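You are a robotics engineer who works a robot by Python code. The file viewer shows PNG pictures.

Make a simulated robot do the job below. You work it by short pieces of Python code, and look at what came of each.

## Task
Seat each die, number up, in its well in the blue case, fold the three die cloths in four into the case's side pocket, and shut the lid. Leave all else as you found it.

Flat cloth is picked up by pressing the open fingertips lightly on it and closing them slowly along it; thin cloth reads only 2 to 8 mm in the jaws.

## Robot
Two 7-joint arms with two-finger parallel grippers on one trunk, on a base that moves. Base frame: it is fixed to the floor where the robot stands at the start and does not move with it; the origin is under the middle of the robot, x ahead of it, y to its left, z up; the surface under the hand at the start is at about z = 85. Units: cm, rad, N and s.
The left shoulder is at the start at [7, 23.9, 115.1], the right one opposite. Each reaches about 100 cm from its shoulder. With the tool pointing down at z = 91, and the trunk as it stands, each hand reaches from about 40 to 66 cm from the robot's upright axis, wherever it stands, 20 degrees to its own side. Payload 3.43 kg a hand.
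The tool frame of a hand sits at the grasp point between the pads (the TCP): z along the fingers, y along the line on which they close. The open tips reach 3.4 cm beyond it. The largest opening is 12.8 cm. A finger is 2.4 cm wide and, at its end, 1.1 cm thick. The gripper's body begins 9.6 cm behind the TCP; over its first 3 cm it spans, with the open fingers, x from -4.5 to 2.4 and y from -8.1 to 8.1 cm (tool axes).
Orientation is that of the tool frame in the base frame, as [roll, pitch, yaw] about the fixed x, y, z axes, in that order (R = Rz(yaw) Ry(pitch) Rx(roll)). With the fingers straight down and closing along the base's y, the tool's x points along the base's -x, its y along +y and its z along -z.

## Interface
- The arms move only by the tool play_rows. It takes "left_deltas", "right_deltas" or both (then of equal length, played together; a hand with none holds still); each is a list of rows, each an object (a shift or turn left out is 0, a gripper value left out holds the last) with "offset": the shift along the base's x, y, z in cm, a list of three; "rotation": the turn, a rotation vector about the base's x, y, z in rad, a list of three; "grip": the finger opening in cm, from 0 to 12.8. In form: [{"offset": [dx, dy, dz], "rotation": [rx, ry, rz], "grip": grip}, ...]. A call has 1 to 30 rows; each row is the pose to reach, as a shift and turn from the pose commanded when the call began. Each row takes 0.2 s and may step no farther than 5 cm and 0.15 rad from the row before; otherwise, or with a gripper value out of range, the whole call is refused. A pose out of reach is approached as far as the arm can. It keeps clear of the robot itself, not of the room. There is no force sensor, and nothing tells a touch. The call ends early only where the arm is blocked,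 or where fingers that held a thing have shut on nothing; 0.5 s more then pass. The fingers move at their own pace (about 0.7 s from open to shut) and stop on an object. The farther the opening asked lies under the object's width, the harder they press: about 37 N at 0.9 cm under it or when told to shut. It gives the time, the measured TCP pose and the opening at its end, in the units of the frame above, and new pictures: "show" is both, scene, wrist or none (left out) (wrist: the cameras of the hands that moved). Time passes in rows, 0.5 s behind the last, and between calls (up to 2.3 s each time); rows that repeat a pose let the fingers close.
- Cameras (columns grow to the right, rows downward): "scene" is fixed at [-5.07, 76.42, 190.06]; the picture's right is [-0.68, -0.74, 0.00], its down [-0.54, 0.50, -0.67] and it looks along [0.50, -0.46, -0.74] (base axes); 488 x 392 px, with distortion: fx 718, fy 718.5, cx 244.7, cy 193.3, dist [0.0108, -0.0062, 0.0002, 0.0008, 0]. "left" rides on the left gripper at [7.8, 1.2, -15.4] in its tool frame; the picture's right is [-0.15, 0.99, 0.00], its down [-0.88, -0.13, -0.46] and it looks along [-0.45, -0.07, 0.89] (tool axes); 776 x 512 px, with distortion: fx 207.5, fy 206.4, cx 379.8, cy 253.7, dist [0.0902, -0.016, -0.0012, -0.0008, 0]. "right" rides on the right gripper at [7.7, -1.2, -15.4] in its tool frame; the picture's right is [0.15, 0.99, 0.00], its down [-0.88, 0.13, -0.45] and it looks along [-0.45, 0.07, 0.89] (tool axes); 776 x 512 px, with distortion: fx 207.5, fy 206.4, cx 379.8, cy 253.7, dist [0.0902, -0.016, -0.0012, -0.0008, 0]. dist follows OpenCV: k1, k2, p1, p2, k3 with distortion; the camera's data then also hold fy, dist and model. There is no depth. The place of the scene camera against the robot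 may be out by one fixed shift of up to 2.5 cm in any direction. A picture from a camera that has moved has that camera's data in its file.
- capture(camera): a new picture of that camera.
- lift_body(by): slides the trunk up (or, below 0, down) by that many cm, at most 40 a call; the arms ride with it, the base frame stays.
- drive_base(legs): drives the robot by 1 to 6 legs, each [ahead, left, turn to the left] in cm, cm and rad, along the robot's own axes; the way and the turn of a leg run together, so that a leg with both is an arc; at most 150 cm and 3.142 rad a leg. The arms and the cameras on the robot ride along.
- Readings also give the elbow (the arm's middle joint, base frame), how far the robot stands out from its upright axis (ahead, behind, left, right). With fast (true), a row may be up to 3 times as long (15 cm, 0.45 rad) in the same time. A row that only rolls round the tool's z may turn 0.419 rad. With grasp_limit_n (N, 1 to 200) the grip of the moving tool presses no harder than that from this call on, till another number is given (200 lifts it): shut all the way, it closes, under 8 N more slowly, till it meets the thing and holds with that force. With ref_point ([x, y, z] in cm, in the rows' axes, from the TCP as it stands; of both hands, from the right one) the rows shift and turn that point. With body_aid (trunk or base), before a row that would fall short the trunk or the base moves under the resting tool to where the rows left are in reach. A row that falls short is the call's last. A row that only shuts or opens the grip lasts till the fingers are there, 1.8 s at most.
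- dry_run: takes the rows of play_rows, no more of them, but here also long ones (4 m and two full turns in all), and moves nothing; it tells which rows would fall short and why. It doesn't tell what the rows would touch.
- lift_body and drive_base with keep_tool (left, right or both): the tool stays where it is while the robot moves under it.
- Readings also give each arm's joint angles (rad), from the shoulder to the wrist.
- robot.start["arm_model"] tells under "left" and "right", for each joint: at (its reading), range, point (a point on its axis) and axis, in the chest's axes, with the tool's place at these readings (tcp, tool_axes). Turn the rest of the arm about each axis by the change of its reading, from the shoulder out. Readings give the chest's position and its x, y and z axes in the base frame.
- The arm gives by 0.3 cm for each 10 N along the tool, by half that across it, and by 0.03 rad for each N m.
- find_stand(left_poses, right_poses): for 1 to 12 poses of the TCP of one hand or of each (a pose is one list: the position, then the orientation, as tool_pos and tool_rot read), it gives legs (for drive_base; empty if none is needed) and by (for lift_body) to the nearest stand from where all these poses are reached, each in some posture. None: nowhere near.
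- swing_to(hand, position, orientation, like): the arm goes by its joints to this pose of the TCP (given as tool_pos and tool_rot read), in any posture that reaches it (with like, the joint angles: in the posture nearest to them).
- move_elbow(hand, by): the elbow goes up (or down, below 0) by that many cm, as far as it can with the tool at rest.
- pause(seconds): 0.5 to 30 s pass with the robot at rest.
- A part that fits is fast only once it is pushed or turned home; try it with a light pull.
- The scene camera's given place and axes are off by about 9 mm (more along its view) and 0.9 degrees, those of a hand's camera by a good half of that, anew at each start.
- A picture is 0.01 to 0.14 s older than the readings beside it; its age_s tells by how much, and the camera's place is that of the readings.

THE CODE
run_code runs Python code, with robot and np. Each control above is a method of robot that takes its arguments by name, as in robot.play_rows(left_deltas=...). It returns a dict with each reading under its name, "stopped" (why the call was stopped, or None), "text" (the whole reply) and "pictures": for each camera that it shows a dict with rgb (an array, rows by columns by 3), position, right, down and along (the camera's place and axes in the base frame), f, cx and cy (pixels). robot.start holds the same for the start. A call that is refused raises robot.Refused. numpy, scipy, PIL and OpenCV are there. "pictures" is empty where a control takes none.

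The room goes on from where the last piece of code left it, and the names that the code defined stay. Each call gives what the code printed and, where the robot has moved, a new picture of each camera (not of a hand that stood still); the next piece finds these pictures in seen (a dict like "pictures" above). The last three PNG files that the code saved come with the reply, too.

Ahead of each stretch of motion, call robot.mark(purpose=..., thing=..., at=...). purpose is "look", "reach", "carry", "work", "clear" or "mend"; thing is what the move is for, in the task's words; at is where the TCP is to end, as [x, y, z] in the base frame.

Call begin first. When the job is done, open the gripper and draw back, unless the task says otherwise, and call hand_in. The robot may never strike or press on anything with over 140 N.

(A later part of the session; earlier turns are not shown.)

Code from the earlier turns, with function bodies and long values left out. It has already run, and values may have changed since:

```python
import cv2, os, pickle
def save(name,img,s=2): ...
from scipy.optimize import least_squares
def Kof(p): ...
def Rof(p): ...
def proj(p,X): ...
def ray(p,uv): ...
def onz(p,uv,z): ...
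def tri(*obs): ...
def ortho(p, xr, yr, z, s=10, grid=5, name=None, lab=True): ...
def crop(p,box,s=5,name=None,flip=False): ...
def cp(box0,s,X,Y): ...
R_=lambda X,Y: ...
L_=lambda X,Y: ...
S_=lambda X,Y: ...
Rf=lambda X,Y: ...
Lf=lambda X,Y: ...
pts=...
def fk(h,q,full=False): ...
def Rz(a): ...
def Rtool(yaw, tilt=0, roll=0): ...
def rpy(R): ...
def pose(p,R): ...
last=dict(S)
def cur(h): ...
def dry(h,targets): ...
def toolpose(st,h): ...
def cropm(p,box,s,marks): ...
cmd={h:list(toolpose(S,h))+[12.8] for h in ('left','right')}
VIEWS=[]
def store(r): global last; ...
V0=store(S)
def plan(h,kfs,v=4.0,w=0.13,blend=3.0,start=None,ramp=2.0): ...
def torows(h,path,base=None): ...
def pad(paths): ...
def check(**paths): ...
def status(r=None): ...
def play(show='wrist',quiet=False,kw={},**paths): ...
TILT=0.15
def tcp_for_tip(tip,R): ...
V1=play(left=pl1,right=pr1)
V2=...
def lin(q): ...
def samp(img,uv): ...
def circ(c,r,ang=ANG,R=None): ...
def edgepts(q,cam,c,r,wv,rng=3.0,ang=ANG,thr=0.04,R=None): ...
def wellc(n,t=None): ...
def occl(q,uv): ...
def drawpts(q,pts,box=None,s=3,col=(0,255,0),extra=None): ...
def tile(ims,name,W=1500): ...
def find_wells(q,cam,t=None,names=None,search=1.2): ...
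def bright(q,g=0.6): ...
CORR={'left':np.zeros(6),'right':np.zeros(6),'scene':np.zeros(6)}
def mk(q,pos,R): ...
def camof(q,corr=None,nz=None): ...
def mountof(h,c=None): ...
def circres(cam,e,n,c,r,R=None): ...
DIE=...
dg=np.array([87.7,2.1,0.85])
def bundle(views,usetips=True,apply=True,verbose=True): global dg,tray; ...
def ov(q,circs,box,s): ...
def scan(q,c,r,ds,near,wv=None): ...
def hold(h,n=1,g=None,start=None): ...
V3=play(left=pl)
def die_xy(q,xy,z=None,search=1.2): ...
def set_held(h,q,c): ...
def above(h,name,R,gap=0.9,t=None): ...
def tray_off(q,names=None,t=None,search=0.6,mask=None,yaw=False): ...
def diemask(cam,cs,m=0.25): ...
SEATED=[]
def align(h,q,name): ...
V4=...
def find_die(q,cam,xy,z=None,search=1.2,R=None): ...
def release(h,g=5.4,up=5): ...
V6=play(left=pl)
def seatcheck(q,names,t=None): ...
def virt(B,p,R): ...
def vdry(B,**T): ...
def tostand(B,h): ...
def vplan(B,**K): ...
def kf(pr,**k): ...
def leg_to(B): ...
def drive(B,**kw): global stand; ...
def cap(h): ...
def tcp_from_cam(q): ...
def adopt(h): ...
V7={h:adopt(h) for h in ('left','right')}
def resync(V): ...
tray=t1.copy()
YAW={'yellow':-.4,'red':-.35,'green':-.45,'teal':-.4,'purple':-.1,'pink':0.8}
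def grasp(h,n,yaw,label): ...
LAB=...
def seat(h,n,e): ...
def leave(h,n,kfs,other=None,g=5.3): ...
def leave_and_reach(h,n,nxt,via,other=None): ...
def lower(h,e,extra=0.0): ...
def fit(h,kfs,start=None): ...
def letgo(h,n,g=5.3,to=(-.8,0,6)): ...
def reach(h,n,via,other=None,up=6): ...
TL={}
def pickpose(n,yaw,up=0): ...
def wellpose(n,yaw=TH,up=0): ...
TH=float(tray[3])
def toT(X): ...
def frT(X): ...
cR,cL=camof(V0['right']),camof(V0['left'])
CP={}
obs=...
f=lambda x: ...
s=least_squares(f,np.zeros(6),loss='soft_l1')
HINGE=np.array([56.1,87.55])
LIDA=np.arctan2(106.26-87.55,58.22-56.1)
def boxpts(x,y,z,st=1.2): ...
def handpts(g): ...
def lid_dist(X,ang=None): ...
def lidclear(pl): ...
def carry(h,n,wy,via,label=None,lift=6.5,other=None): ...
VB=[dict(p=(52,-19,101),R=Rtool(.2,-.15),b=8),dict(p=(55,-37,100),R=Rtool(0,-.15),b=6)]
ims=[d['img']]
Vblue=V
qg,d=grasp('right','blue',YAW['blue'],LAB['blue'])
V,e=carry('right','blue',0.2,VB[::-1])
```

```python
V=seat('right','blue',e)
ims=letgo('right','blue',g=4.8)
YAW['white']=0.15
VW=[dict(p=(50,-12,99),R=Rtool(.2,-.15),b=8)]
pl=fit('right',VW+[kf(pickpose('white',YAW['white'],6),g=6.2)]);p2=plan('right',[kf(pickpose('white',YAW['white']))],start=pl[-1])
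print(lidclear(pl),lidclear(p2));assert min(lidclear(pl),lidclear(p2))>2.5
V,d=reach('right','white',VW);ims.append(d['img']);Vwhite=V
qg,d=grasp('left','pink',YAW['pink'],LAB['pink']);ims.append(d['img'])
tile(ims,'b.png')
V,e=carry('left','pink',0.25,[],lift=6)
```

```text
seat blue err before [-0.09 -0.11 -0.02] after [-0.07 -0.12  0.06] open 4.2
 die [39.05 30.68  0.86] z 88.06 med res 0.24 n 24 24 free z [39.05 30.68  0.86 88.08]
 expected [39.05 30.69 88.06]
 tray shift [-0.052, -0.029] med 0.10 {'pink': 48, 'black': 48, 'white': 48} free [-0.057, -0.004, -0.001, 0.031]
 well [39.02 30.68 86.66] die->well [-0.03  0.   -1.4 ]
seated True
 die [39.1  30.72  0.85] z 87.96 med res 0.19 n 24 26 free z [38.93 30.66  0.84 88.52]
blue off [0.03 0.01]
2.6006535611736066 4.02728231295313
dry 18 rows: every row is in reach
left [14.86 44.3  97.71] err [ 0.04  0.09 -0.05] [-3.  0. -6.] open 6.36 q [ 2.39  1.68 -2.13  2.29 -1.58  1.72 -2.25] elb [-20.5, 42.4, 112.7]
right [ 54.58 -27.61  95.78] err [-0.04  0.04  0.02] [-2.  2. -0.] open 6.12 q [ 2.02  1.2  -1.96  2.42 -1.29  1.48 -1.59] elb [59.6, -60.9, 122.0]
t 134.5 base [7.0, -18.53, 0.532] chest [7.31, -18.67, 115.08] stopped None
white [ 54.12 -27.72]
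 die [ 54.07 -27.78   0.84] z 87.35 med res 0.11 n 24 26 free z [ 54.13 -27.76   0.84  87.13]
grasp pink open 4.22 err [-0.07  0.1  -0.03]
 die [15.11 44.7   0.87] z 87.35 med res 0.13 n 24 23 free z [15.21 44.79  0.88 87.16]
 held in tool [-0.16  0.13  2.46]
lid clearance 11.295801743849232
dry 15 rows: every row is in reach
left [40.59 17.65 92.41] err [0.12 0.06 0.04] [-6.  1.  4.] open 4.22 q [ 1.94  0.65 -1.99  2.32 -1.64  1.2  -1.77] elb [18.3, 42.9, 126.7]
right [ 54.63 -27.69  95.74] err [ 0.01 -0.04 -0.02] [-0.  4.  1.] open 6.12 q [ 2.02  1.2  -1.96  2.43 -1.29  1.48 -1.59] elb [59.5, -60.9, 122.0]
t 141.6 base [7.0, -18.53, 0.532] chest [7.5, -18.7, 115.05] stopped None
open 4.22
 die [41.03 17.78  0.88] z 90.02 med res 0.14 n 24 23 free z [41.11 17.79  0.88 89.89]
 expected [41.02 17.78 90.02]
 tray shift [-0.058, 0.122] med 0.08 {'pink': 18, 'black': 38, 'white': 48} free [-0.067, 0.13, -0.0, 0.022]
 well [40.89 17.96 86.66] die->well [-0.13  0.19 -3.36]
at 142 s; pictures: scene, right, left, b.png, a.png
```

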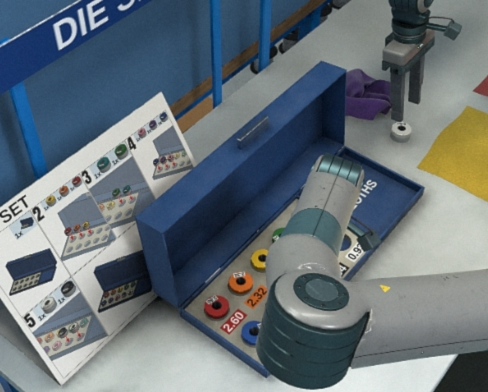

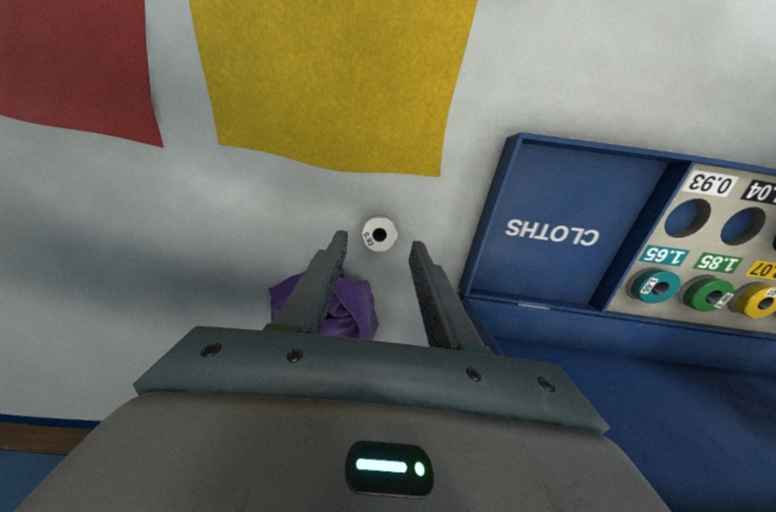

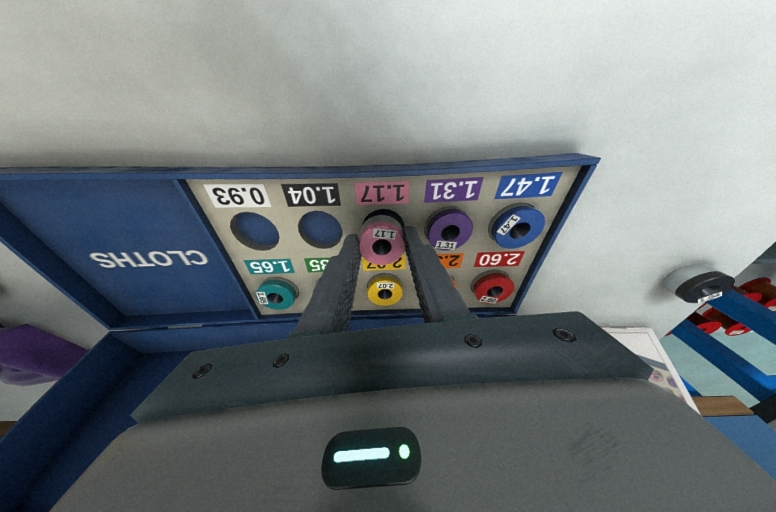

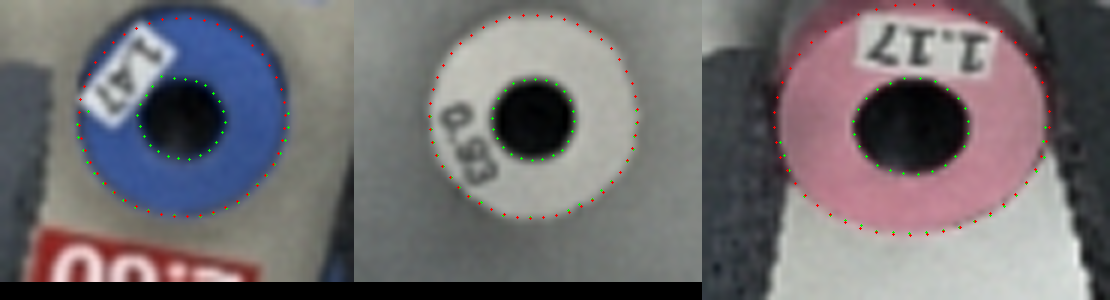

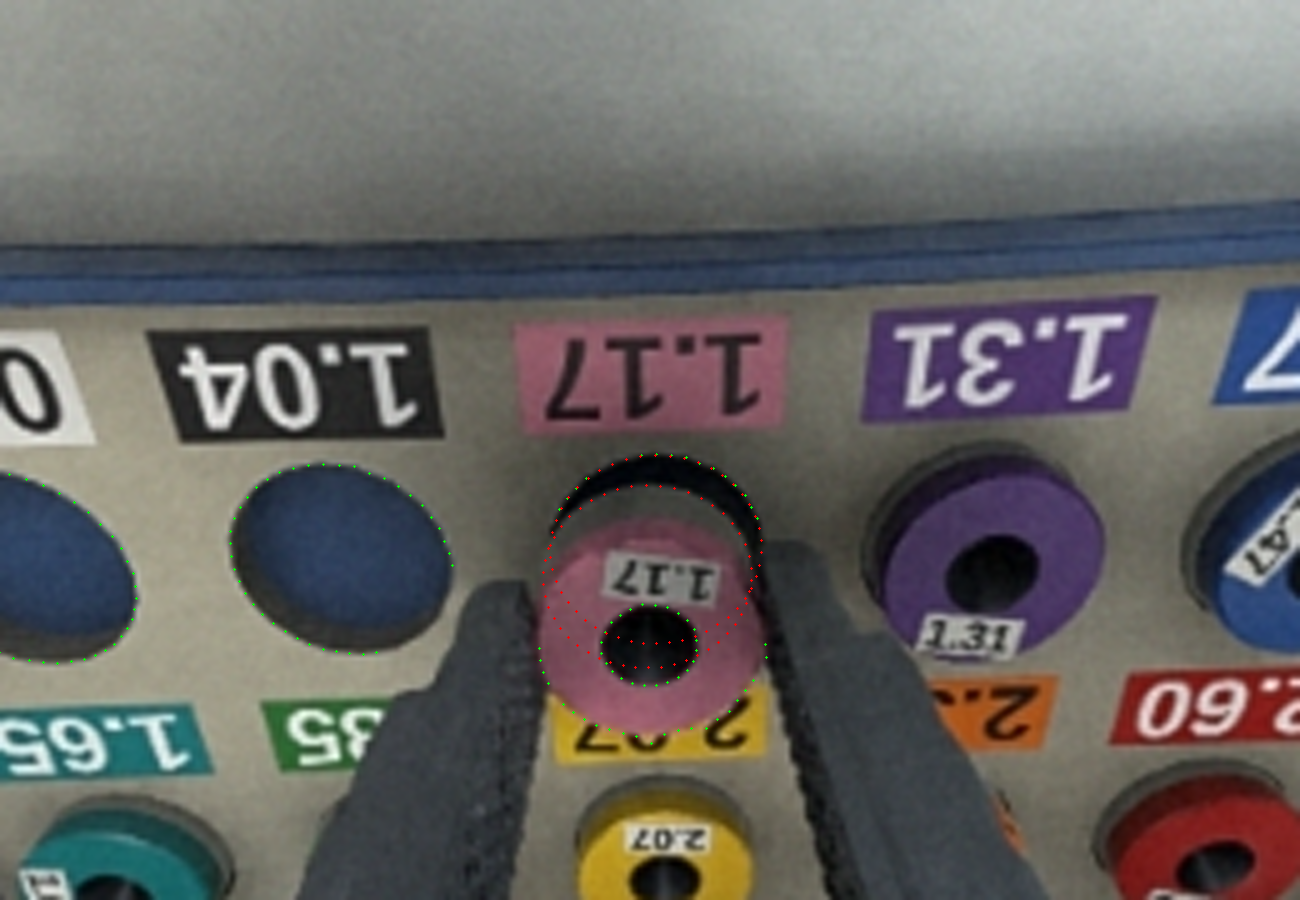

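```python
V=seat('left','pink',e)
ims=letgo('left','pink');Vp=VIEWS[-1]
tile([crop(V0['left'],(500,0,776,300),2),crop(V6['left'],(500,0,776,330),2),crop(V2['left'],(0,0,10,10),1)]+[crop([q for q in VIEWS if q['h']=='right' and abs(q['t']-126.5)<.3][0],(500,130,776,512),2),crop(Vp,(500,100,776,450),2)]+ims,'a.png',1700)
cam=camof(Vp);print(Vp['h'])
for q in [V0['left'],V6['left'],V4['left']]:
    d=die_xy(q,[44.9,55.8],search=.8)
```

```text
seat pink err before [0.07 0.07 0.02] after [0.05 0.02 0.11] open 4.22
 die [40.87 17.92  0.88] z 88.07 med res 0.15 n 24 21 free z [41.05 17.94  0.89 87.79]
 expected [40.87 17.92 88.07]
 tray shift [-0.067, 0.095] med 0.11 {'black': 36, 'white': 48} free [-0.086, 0.114, -0.0, 0.034]
 well [40.88 17.94 86.66] die->well [ 0.01  0.02 -1.4 ]
seated True
 die [40.91 17.92  0.87] z 87.96 med res 0.09 n 24 25 free z [41.02 17.93  0.88 87.76]
pink off [-0.04  0.08]
Traceback (most recent call last):
  File "code41", line 4, in <module>
    tile([crop(V0['left'],(500,0,776,300),2),crop(V6['left'],(500,0,776,330),2),crop(V2['left'],(0,0,10,10),1)]+[crop([q for q in VIEWS if q['h']=='right' and abs(q['t']-126.5)<.3][0],(500,130,776,512),2),crop(Vp,(500,100,776,450),2)]+ims,'a.png',1700)
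                                                                                                                                                                   ~^^^^^
KeyError: 't'
at 145 s; pictures: scene, left, a.png
```

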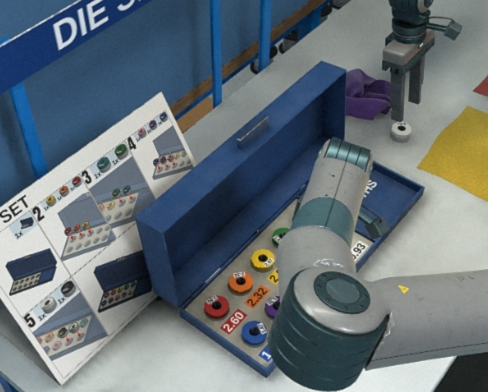

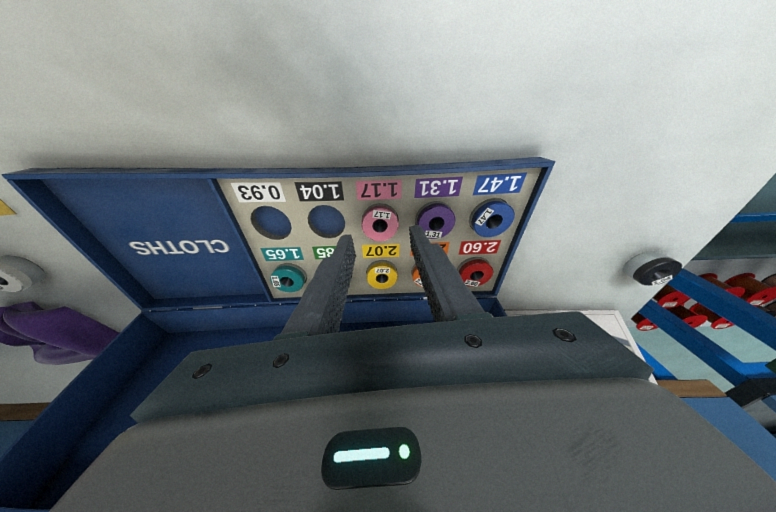

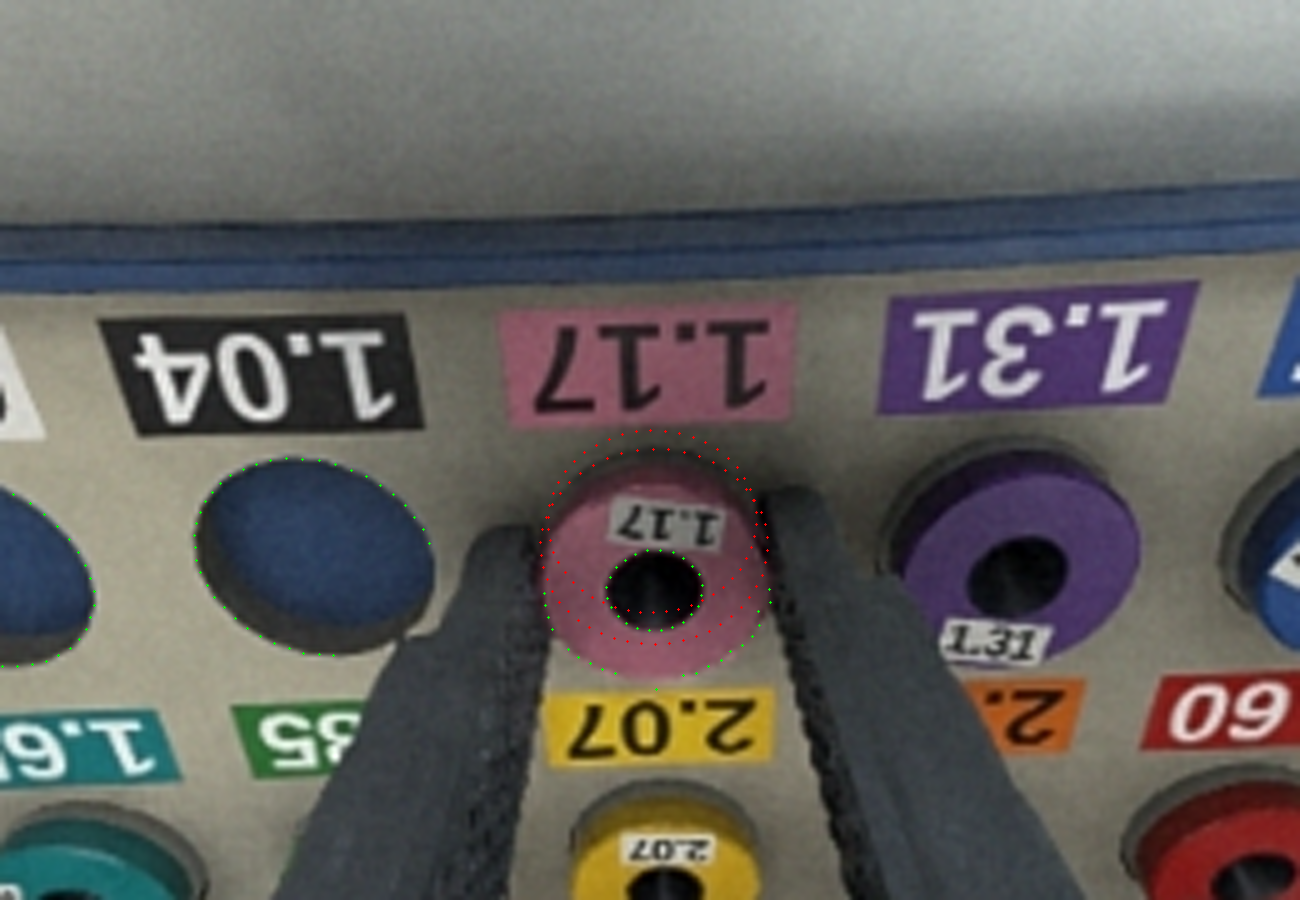

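```python
def vert(*obs):
    A=np.zeros((2,2));b=np.zeros(2)
    for q,uv in obs:
        c=camof(q);d=ray(c,uv)[0][:2];d/=np.linalg.norm(d);M=np.eye(2)-np.outer(d,d);A+=M;b+=M@c['position'][:2]
    x=np.linalg.solve(A,b);return x,toT(np.r_[x,0])
print(vert((V0['left'],(740,182)),(V6['left'],(740,250)),(Vp,(740,303))))
print(vert((V0['left'],(740,240)),(V6['left'],(740,300)),(Vp,(740,368))))
print('table left edge',toT(onz(camof(V0['left']),[(579,20),(563,160)],84.9)))
print('poster corner',toT(onz(camof(V0['left']),(537,180),84.9)))
ims=[]
for q in [V0['left'],V6['left'],Vp]:
    u=proj(camof(q),[44.9,55.8,dg[0]]).astype(int)
    ims.append(ov(q,[(np.r_[44.9,55.8,dg[0]],2.1,(0,255,0)),(np.r_[44.9,55.8,dg[0]],.85,(0,255,0))],(u[0]-35,u[1]-25,u[0]+25,u[1]+25),8))
tile(ims,'a.png')
```

```text
(array([ 68.89, 127.67]), array([ 86.59, 116.39,   0.  ]))
(array([ 95.66, 156.23]), array([117.2 , 140.79,   0.  ]))
table left edge [[41.67 55.25 84.9 ]
 [60.25 55.38 84.9 ]]
poster corner [62.52 51.3  84.9 ]
at 145 s; pictures: a.png
```

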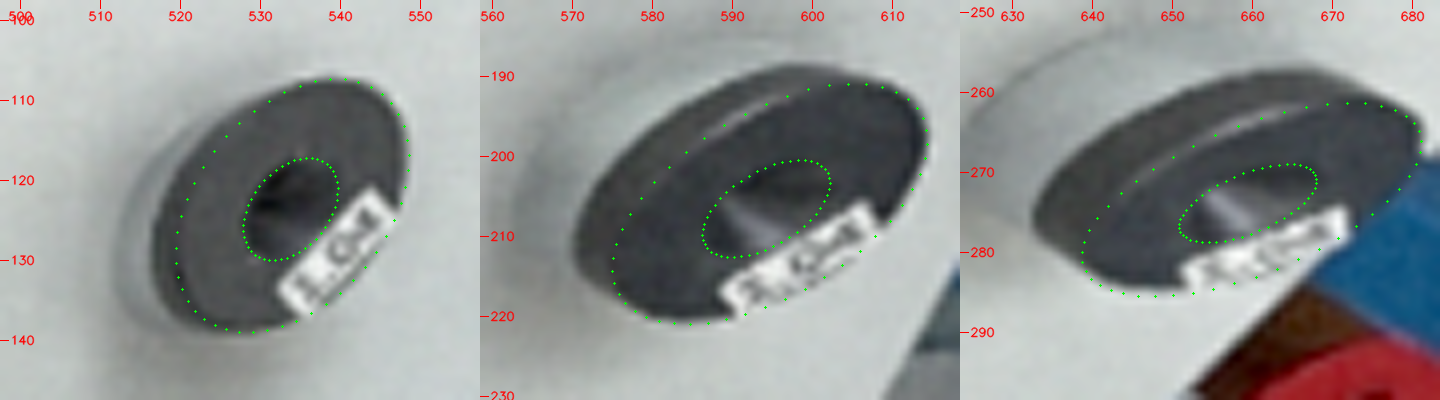

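```python
DIE['black']=np.array([44.9,55.8]);YAW['black']=0.6
_die_xy=die_xy
def die_black(q,xy,z=None,search=None):
    cam=camof(q);z=dg[0] if z is None else z;c=np.r_[xy,z]
    for it in range(3):
        vw=(c-cam['position'])[:2];a0=np.arctan2(vw[1],vw[0]);ang=np.linspace(-1.15,1.15,24)
        e1,n1,_,_=edgepts(q,cam,c,2.1,(.33,.33,.33),2.5,a0+ang,0.02)
        e2,n2,_,_=edgepts(q,cam,c-[0,0,.9],2.1,(.33,.33,.33),2.5,a0+np.pi+ang,0.02)
        f=lambda x:np.r_[circres(cam,e1,n1,np.r_[x,z],2.1),circres(cam,e2,n2,np.r_[x,z-.9],2.1)]
        s=least_squares(f,c[:2],loss='cauchy',f_scale=.3);c=np.r_[s.x,z]
    print(' black',c,'med %.2f'%np.median(np.abs(s.fun)),len(e1),len(e2))
    return dict(xy=c[:2],c=c,hole=(e2,n2),rim=(e1,n1),img=drawpts(q,[e1,e2],s=6,extra=[proj(cam,circ(c,2.1)),proj(cam,circ(c,.85))]))
die_xy=die_black
VK=[dict(p=(42,40,97),b=6)]
pl=fit('left',VK+[kf(pickpose('black',.6,6),g=6.2)]);print(lidclear(pl))
V,d=reach('left','black',VK);ims=[d['img']]
tile(ims,'b.png')
```

```text
5.1924829684606495
dry 12 rows: every row is in reach
left [44.55 55.58 95.74] err [ 0.07  0.07 -0.02] [-2.  4. -4.] open 6.02 q [ 1.91  0.92 -2.02  1.41 -1.41  1.3  -2.63] elb [8.4, 46.9, 123.3]
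right [ 54.58 -27.64  95.76] err [-0.04  0.01 -0.  ] [-2.  2. -0.] open 6.12 q [ 2.02  1.2  -1.96  2.43 -1.29  1.48 -1.59] elb [59.5, -60.9, 122.0]
t 147.6 base [7.0, -18.53, 0.532] chest [7.47, -18.64, 115.16] stopped None
black [44.9 55.8]
 black [44.82 55.85 87.35] med 0.20 23 24
at 148 s; pictures: scene, left, b.png
```

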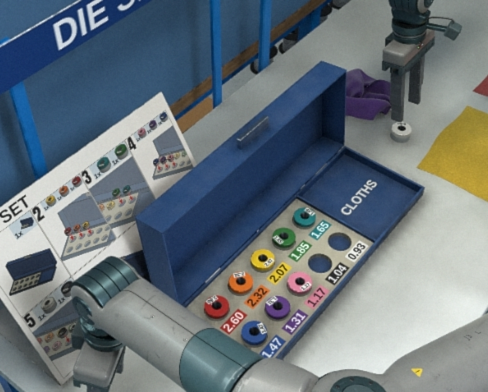

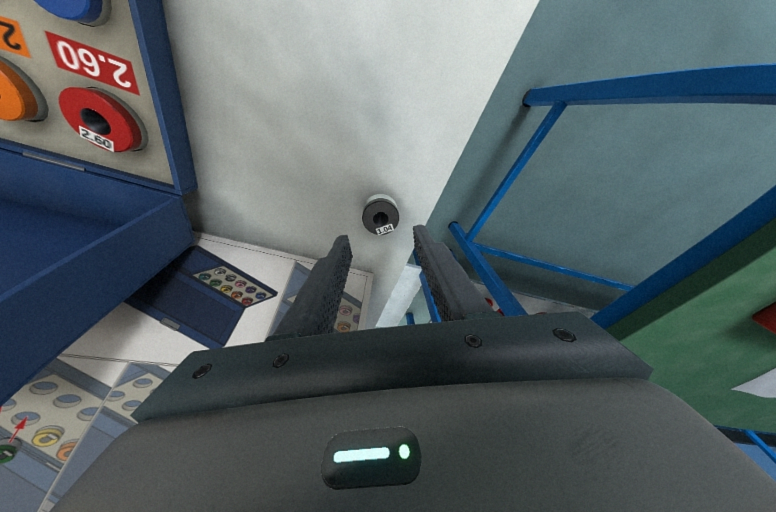

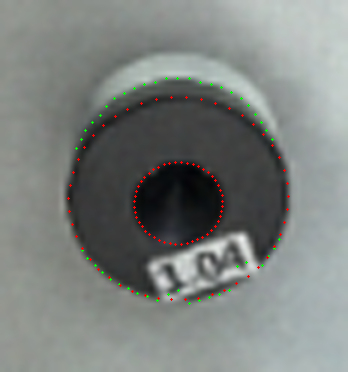

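```python
qg,d=grasp('left','black',YAW['black'],LAB['black'])
tile([d['img']],'b.png')
trayR=tray.copy();tray[:2]+=[-.06,.11]
V,e=carry('left','black',0.25,[dict(p=(41,40,97),b=6)],lift=6)
```

```text
grasp black open 4.2 err [-0.02 -0.02 -0.04]
 black [44.79 55.81 87.35] med 0.19 24 24
 held in tool [-0.1  -0.02  2.45]
lid clearance 4.742944352543974
dry 17 rows: every row is in reach
left [41.44 11.42 92.32] err [ 0.07  0.01 -0.05] [ 2.  0. -0.] open 4.2 q [ 1.93  0.49 -1.96  2.34 -1.65  1.19 -1.59] elb [24.4, 39.11, 127.8]
right [ 54.65 -27.72  95.72] err [ 0.03 -0.07 -0.04] [-1.  4. -0.] open 6.12 q [ 2.02  1.2  -1.96  2.43 -1.29  1.48 -1.59] elb [59.5, -60.9, 122.0]
t 155.4 base [7.0, -18.54, 0.532] chest [7.53, -18.74, 115.08] stopped None
open 4.2
 black [41.84 11.54 89.94] med 0.15 18 24
 expected [41.85 11.54 89.94]
 tray shift [-0.019, 0.0] med 0.07 {'black': 16, 'white': 39} free [-0.033, 0.01, -0.001, 0.055]
 well [41.81 11.52 86.66] die->well [-0.03 -0.02 -3.28]
at 155 s; pictures: scene, left, b.png, a.png
```

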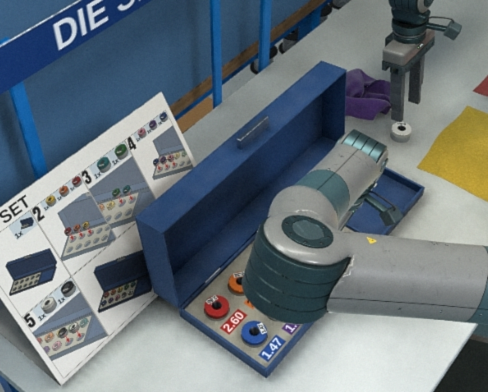

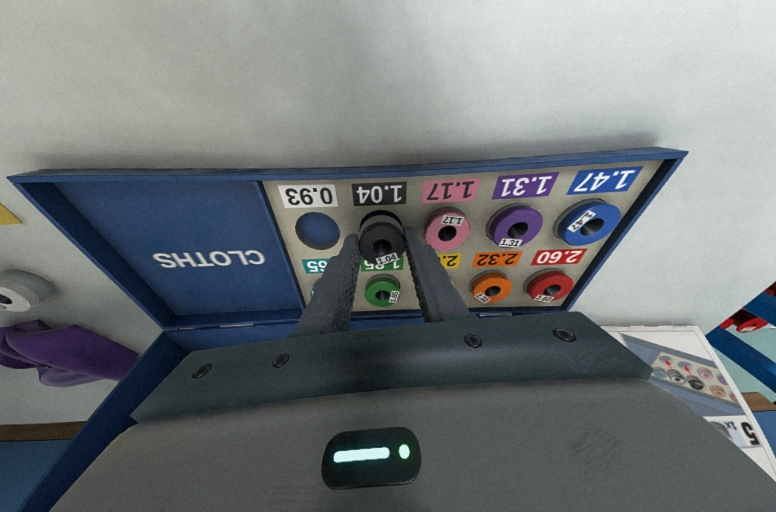

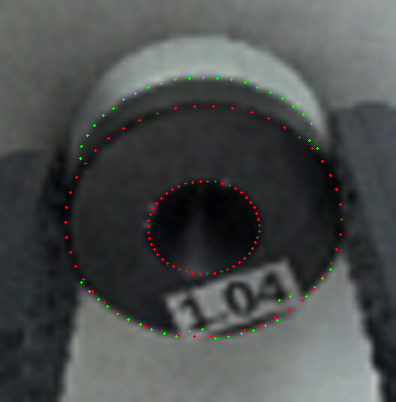

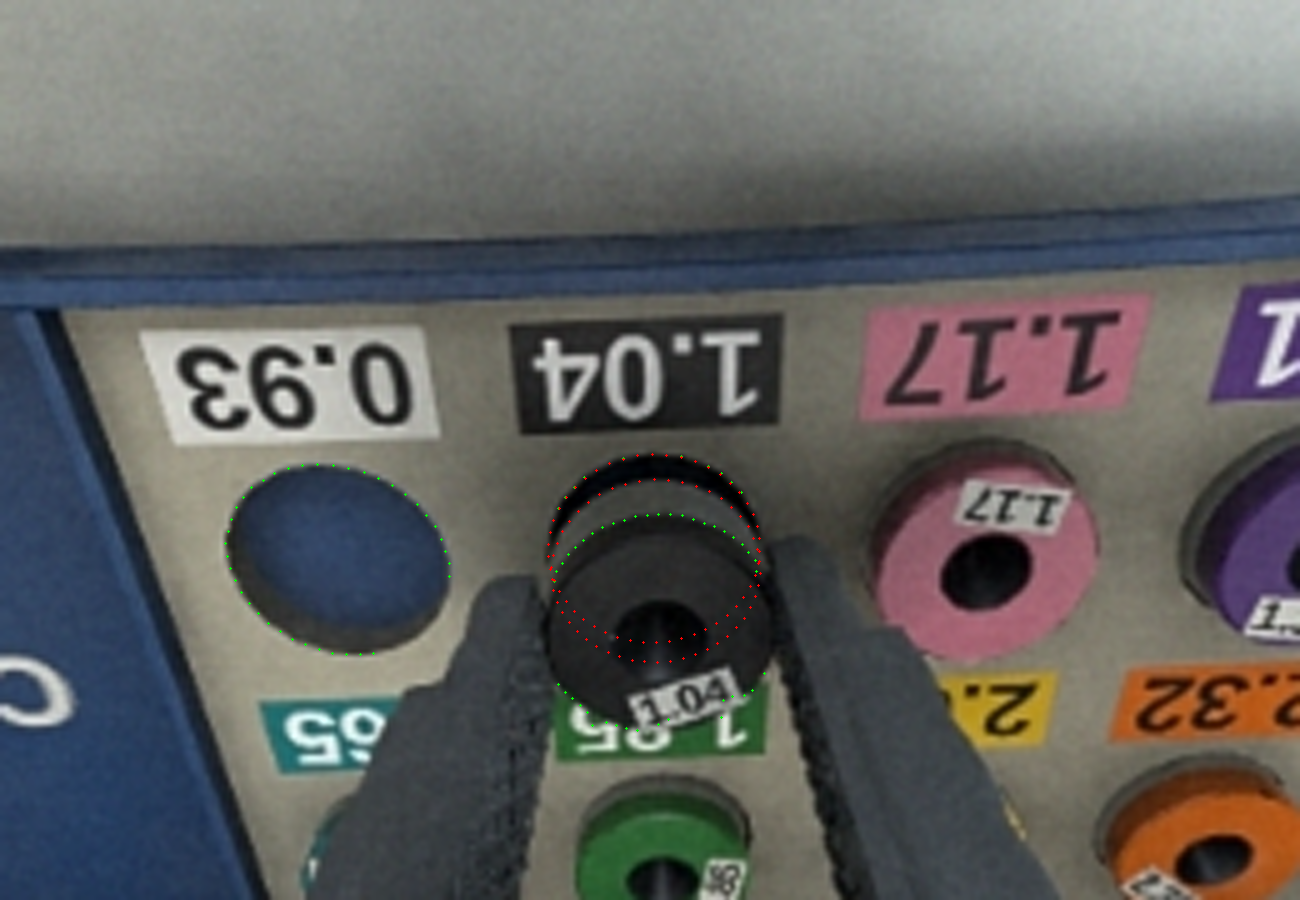

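```python
V=seat('left','black',e)
p=cmd['left'][0]
robot.mark(purpose='clear',thing=LAB['black'],at=[30,31,104])
pl=hold('left',2,g=5.3);pl+=plan('left',[dict(p=p+[0,0,5],v=2),dict(p=(30,31,104),R=Rtool(.4,0.05),g=4)],start=pl[-1],ramp=1.5)
assert check(left=pl)
V=play(left=pl);SEATED.append('black')
die_xy=_die_xy;tray=trayR.copy()
qg,d=grasp('right','white',YAW['white'],LAB['white'])
tile([d['img']],'b.png')
V,e=carry('right','white',TH+.03,[dict(p=(48,-12,98),R=Rtool(.15,-.15),b=8)],lift=6)
```

```text
seat black err before [ 0.    0.01 -0.05] after [0.09 0.02 0.  ] open 4.2
 black [41.91 11.54 88.03] med 0.14 24 20
 expected [41.91 11.53 88.03]
 tray shift [-0.011, -0.005] med 0.08 {'white': 36} free [-0.081, 0.033, 0.001, 0.097]
 well [41.82 11.51 86.66] die->well [-0.09 -0.03 -1.37]
seated True
dry 12 rows: every row is in reach
left [ 30.14  31.01 104.  ] err [0.14 0.01 0.  ] [ 1.  2. -0.] open 4.01 q [ 2.22  1.08 -1.96  2.26 -1.27  1.51 -2.16] elb [-1.0, 46.3, 127.9]
right [ 54.6  -27.64  95.75] err [-0.02  0.01 -0.01] [-2.  2. -0.] open 6.12 q [ 2.02  1.2  -1.96  2.43 -1.29  1.48 -1.59] elb [59.6, -60.9, 122.0]
t 160.6 base [7.0, -18.53, 0.532] chest [7.41, -18.69, 115.11] stopped None
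grasp white open 4.2 err [-0.08 -0.14 -0.02]
 die [ 54.11 -27.9    0.85] z 87.35 med res 0.11 n 24 25 free z [ 54.12 -27.9    0.85  87.33]
 held in tool [ 0.12 -0.13  2.46]
lid clearance 2.8975400491967305
dry 15 rows: every row is in reach
left [ 30.04  31.13 103.93] err [ 0.04  0.13 -0.07] [-0.  1. -0.] open 4.01 q [ 2.22  1.08 -1.96  2.27 -1.27  1.51 -2.15] elb [-1.1, 46.3, 127.8]
right [43.21  5.27 92.39] err [-0.07  0.09  0.02] [2. 0. 2.] open 4.2 q [ 1.86  0.24 -1.87  2.03 -1.28  1.18 -1.11] elb [64.2, -21.4, 126.1]
t 166.2 base [7.0, -18.54, 0.532] chest [7.42, -18.47, 115.09] stopped None
open 4.2
 die [42.79  5.11  0.85] z 90.02 med res 0.15 n 24 24 free z [42.87  5.14  0.87 89.77]
 expected [42.79  5.11 90.02]
 tray shift [-0.062, 0.009] med 0.06 {'white': 9} free [-0.09, 0.011, 0.002, 0.035]
 well [42.77  4.98 86.66] die->well [-0.02 -0.13 -3.36]
at 166 s; pictures: scene, right, left, b.png, a.png
```

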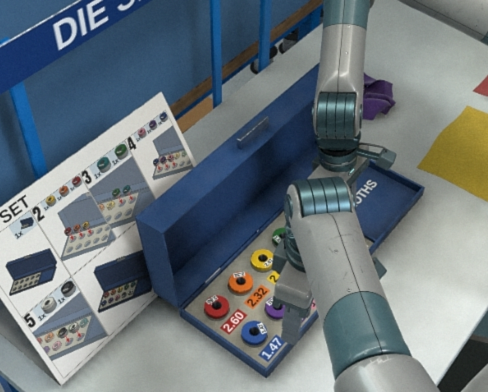

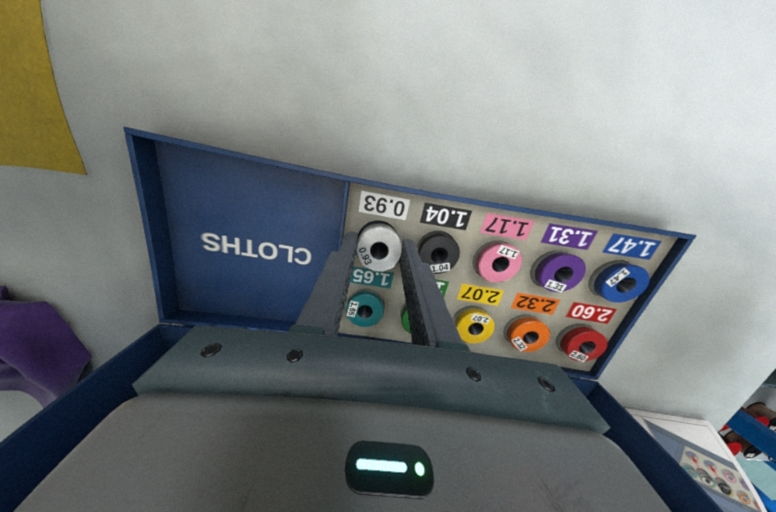

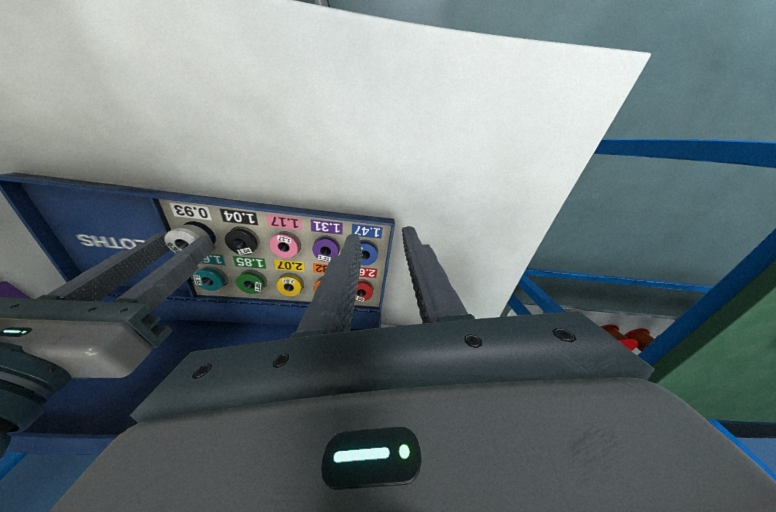

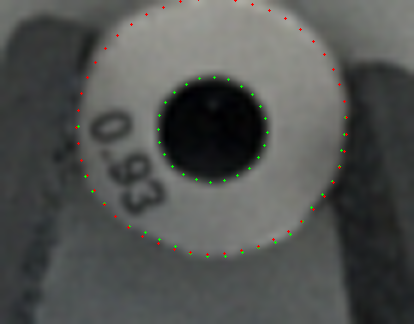

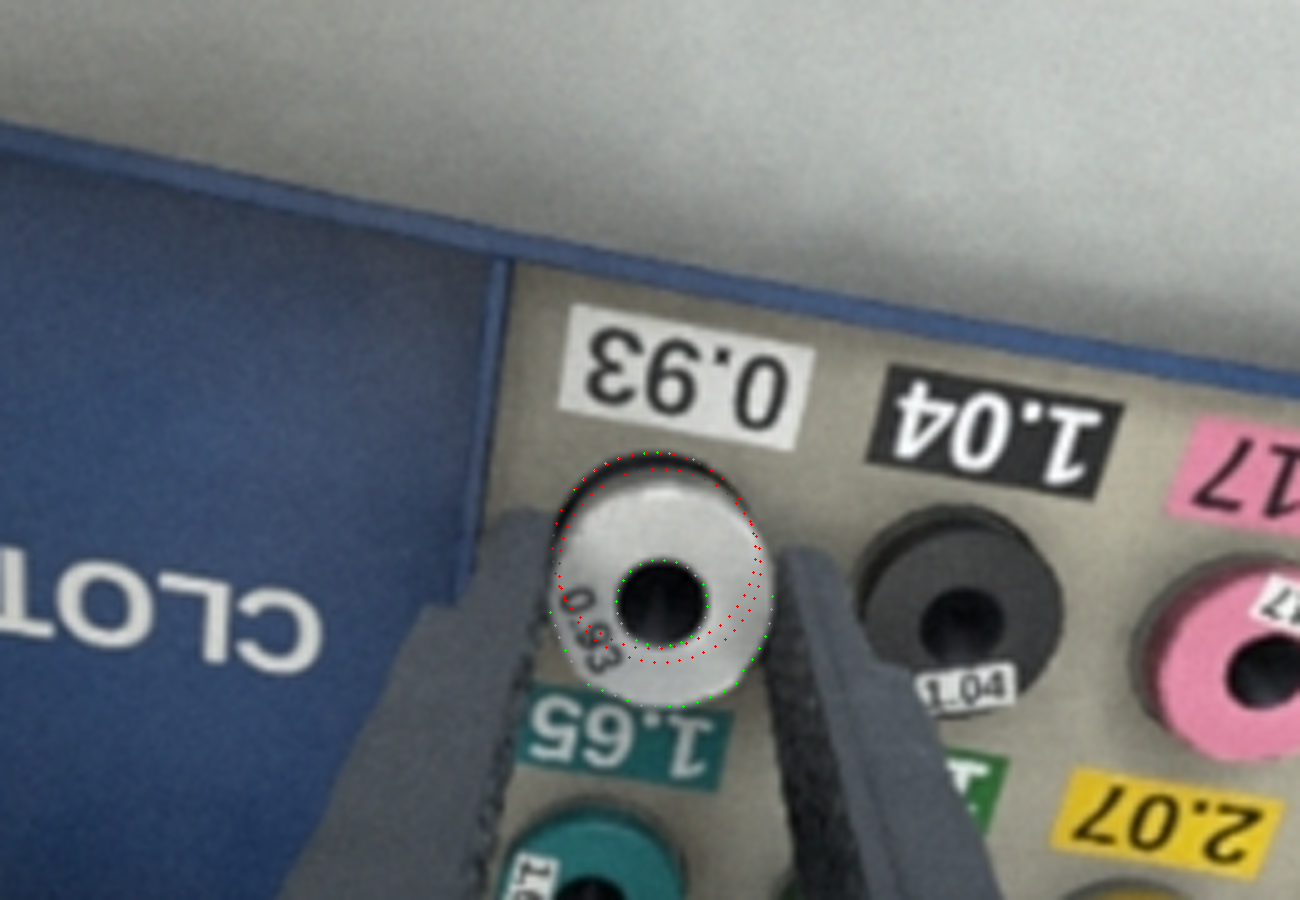

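```python
tray[:2]+=[-.06,0]
V=seat('right','white',e)
def orthoT(q,ur,vr,z,s=10,grid=5,name=None,g=1.0):
    cam=camof(q);M=Rz(TH)
    c=mk(bright(q,g) if g!=1 else q,cam['position']@M,Rof(cam)@M)
    return ortho(c,ur,vr,z,s,grid,name)
ZT=84.95
orthoT(V1['right'],(10,70),(-105,-10),ZT,15,name='a.png')
tile([orthoT(V7['right'],(52,78),(-54,-28),ZT+1.5,28,2,g=.6),orthoT(V2['right'],(52,78),(-54,-28),ZT+1.5,28,2,g=.6),orthoT(V1['right'],(52,78),(-54,-28),ZT+1.5,28,2,g=.6),orthoT(V0['scene'],(52,78),(-54,-28),ZT+1.5,28,2,g=.6)],'b.png')
```

```text
seat white err before [-0.12 -0.    0.04] after [-0.07 -0.06  0.1 ] open 4.2
 die [42.82  4.93  0.85] z 88.04 med res 0.11 n 24 25 free z [42.87  4.94  0.86 87.89]
 expected [42.81  4.92 88.04]
 no wells
 well [42.77  4.97 86.66] die->well [-0.05  0.04 -1.38]
seated True
at 167 s; pictures: scene, right, a.png, b.png
```

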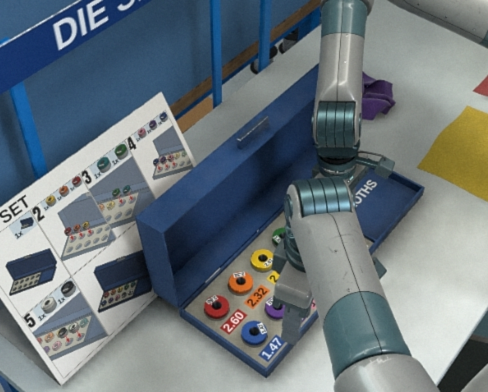

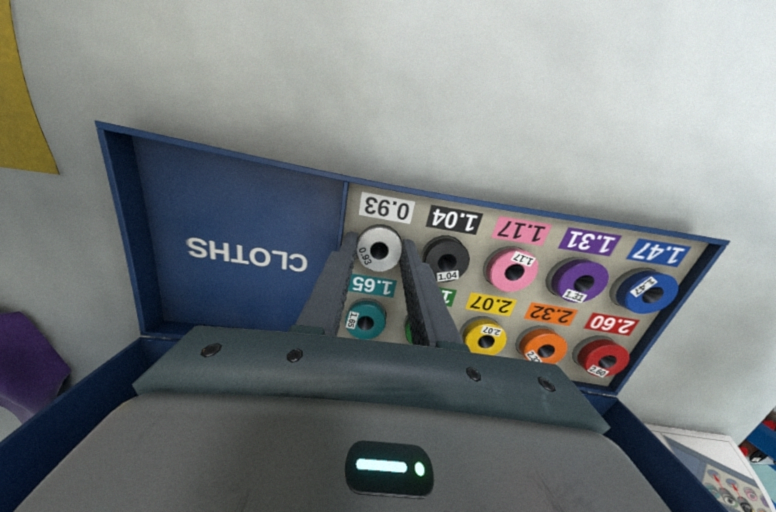

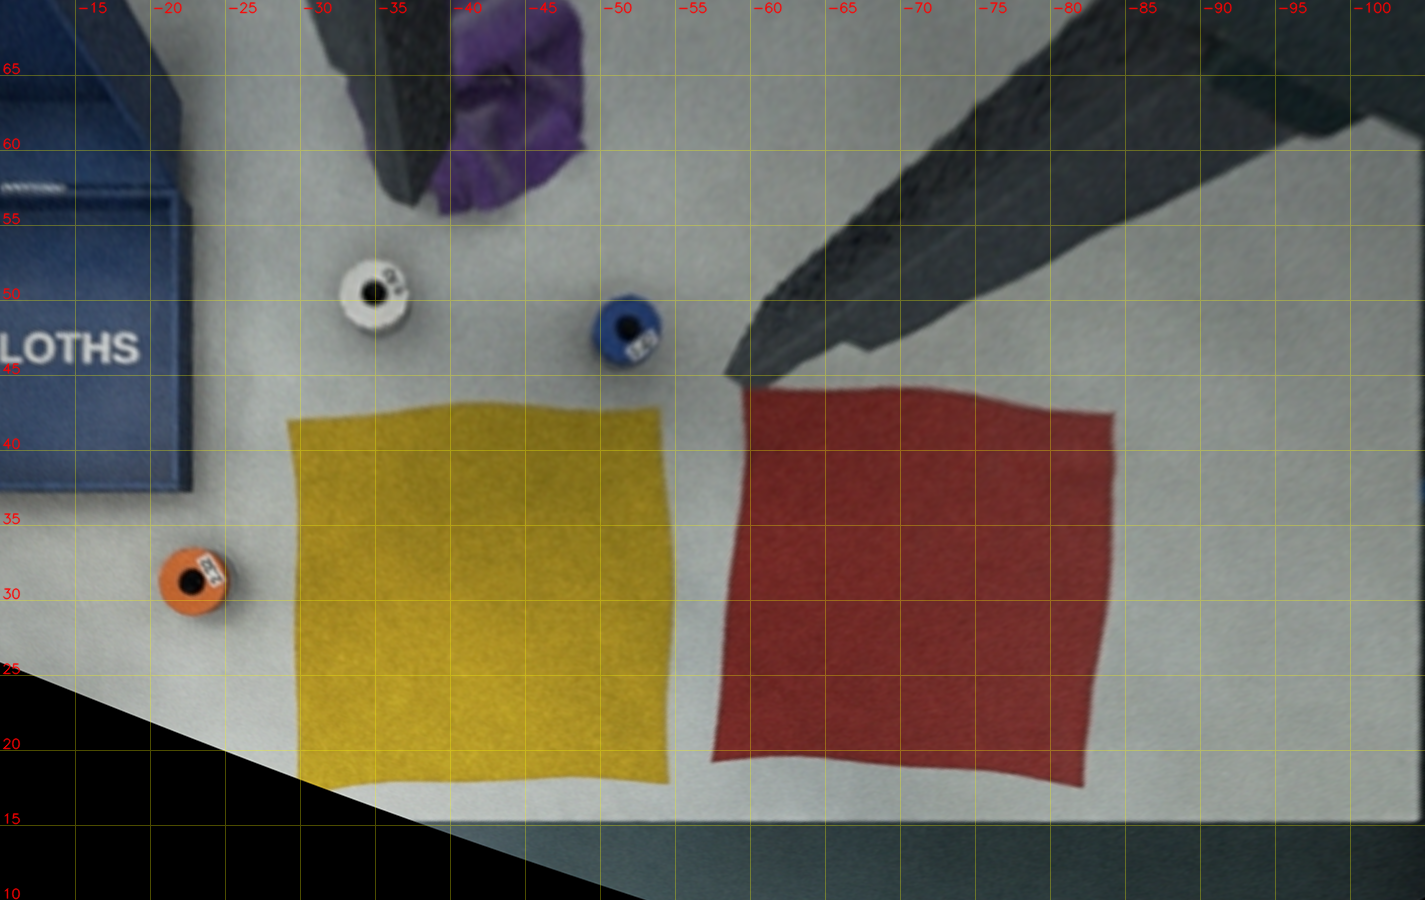

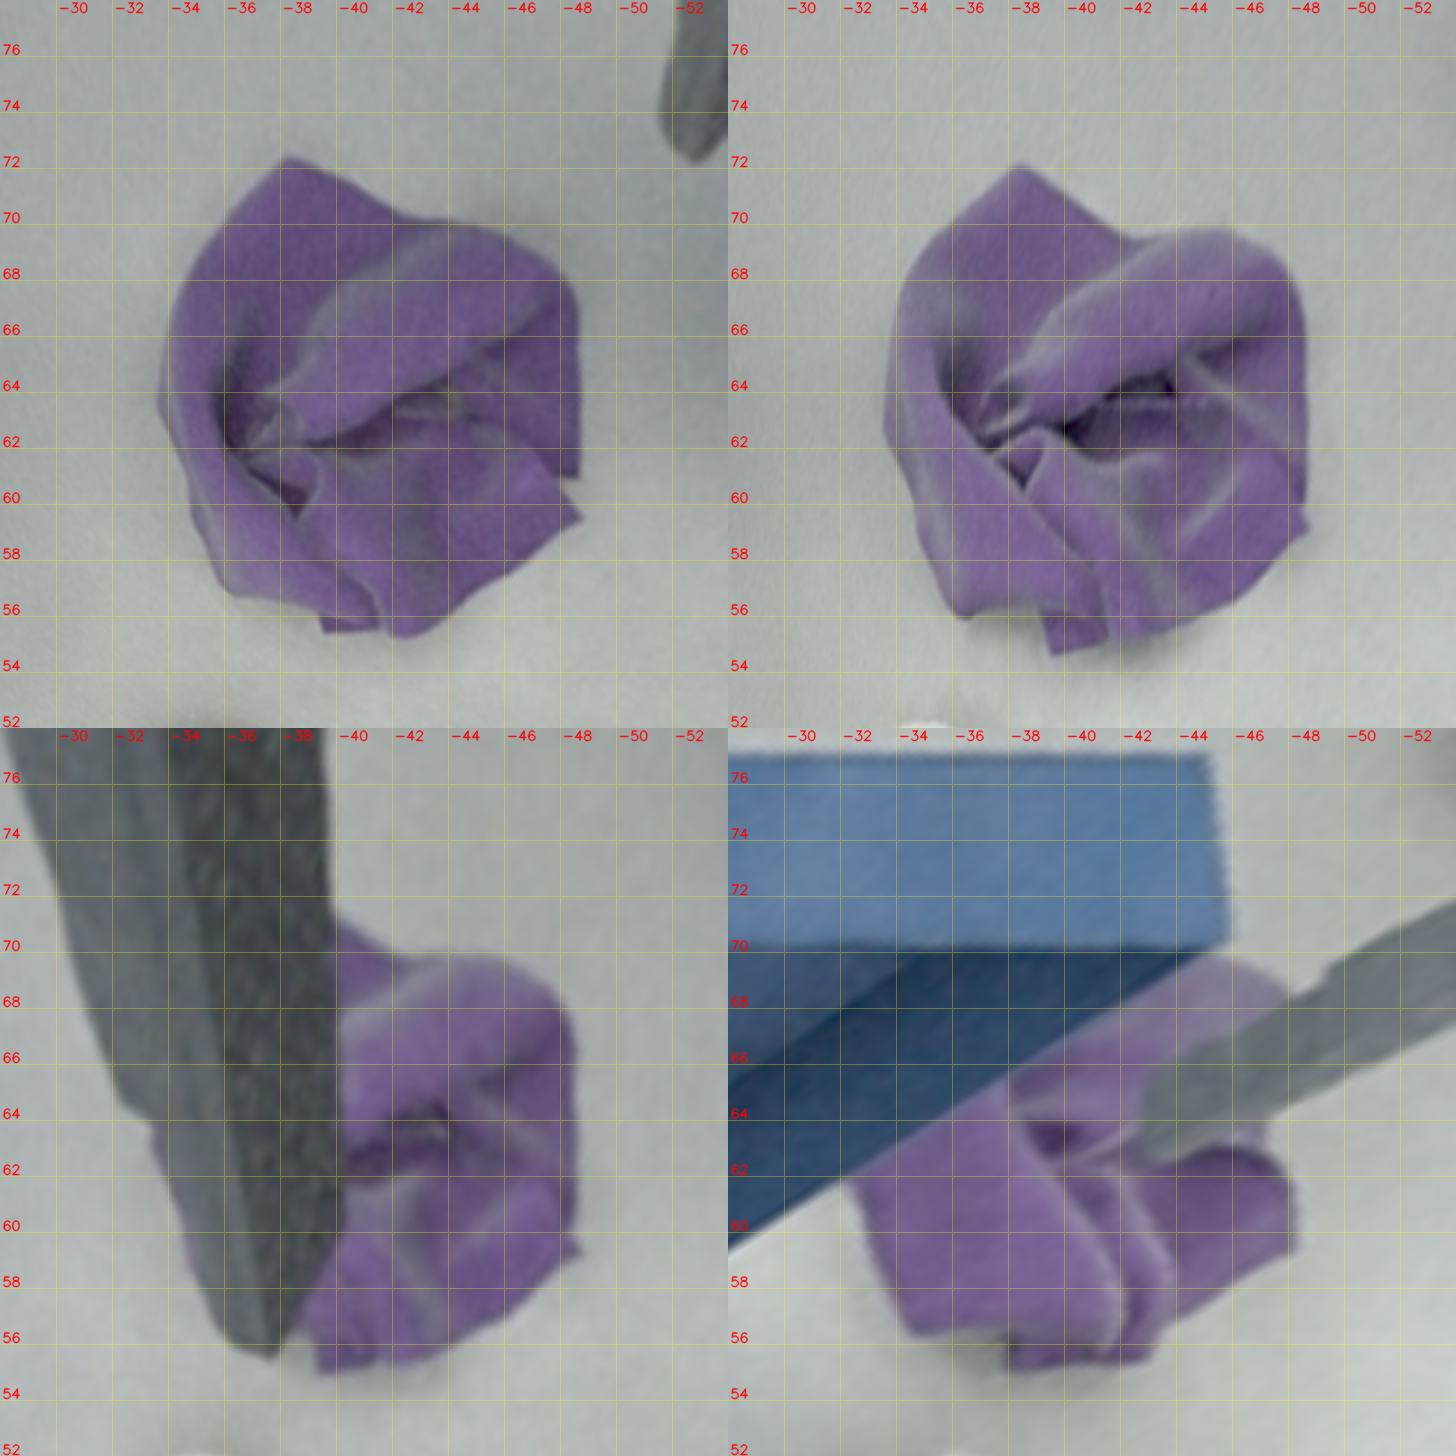

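```python
qw=Vwhite['right'];qb=Vblue['right']
tile([orthoT(V3['left'],(14,46),(-58,-26),ZT,23,grid=0),orthoT(qb,(24,56),(-72,-40),ZT,23,grid=0,g=.7)],'a.png')
c2=camof(V2['right'])
print('rack feet',toT(onz(c2,[(137,283),(162,289),(0,275)],0)))
print(toT(onz(camof(V7['right']),[(178,291),(0,190)],0)), toT(onz(camof(V1['right']),[(178,322),(0,160)],0)))
def corners(q,col,z=None,ur=(10,80),vr=(-105,-20),s=10):
    im=orthoT(q,ur,vr,ZT+.1 if z is None else z,s,0).astype(np.float32)
    r,g,b=im[...,0],im[...,1],im[...,2];t=r+g+b+10
    m={'yellow':((r+g)/2-b)/t>.13,'red':(r-(g+b)/2)/t>.13,'purple':((r+b)/2-g)/t>.075}[col]
    if col=='red': m&=(g<.72*r)
    if col=='yellow': m&=(g>.65*r)
    n,l,st,_=cv2.connectedComponentsWithStats(m.astype(np.uint8));k=1+np.argmax(st[1:,4]);m=l==k
    rr,cc=np.nonzero(m);U=ur[1]-rr/s;Vv=vr[1]-cc/s
    out={}
    for nm,(a,b_) in dict(FL=(1,1),FR=(1,-1),NL=(-1,1),NR=(-1,-1)).items():
        i=np.argmax(a*U+b_*Vv);out[nm]=np.array([U[i],Vv[i]])
    out['area']=m.sum()/s/s;out['c']=np.array([U.mean(),Vv.mean()])
    return out
for q,col in ((V1['right'],'yellow'),(V2['left'],'yellow'),(V1['right'],'red')): print(col,corners(q,col))
```

```text
rack feet [[-100.72 -212.45    0.  ]
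 [ -85.76 -213.      0.  ]
 [-183.34 -237.66    0.  ]]
[[  45.83 -240.42    0.  ]
 [ -47.7  -237.23    0.  ]] [[ 100.85 -237.97    0.  ]
 [ -22.79 -235.06    0.  ]]
yellow {'FL': array([ 41.9, -29.3]), 'FR': array([ 42.7, -53.8]), 'NL': array([ 18.1, -29.9]), 'NR': array([ 18. , -54.5]), 'area': np.float64(613.03), 'c': array([ 30.33, -42.11])}
yellow {'FL': array([ 41.9, -29.3]), 'FR': array([ 42.6, -53.7]), 'NL': array([ 17. , -29.7]), 'NR': array([ 17.9, -54.3]), 'area': np.float64(523.26), 'c': array([ 28.77, -42.4 ])}
red {'FL': array([ 44. , -59.7]), 'FR': array([ 42.3, -83.9]), 'NL': array([ 19.4, -57.5]), 'NR': array([ 17.7, -82. ]), 'area': np.float64(608.1600000000001), 'c': array([ 31.25, -71.05])}
at 167 s; pictures: a.png
```

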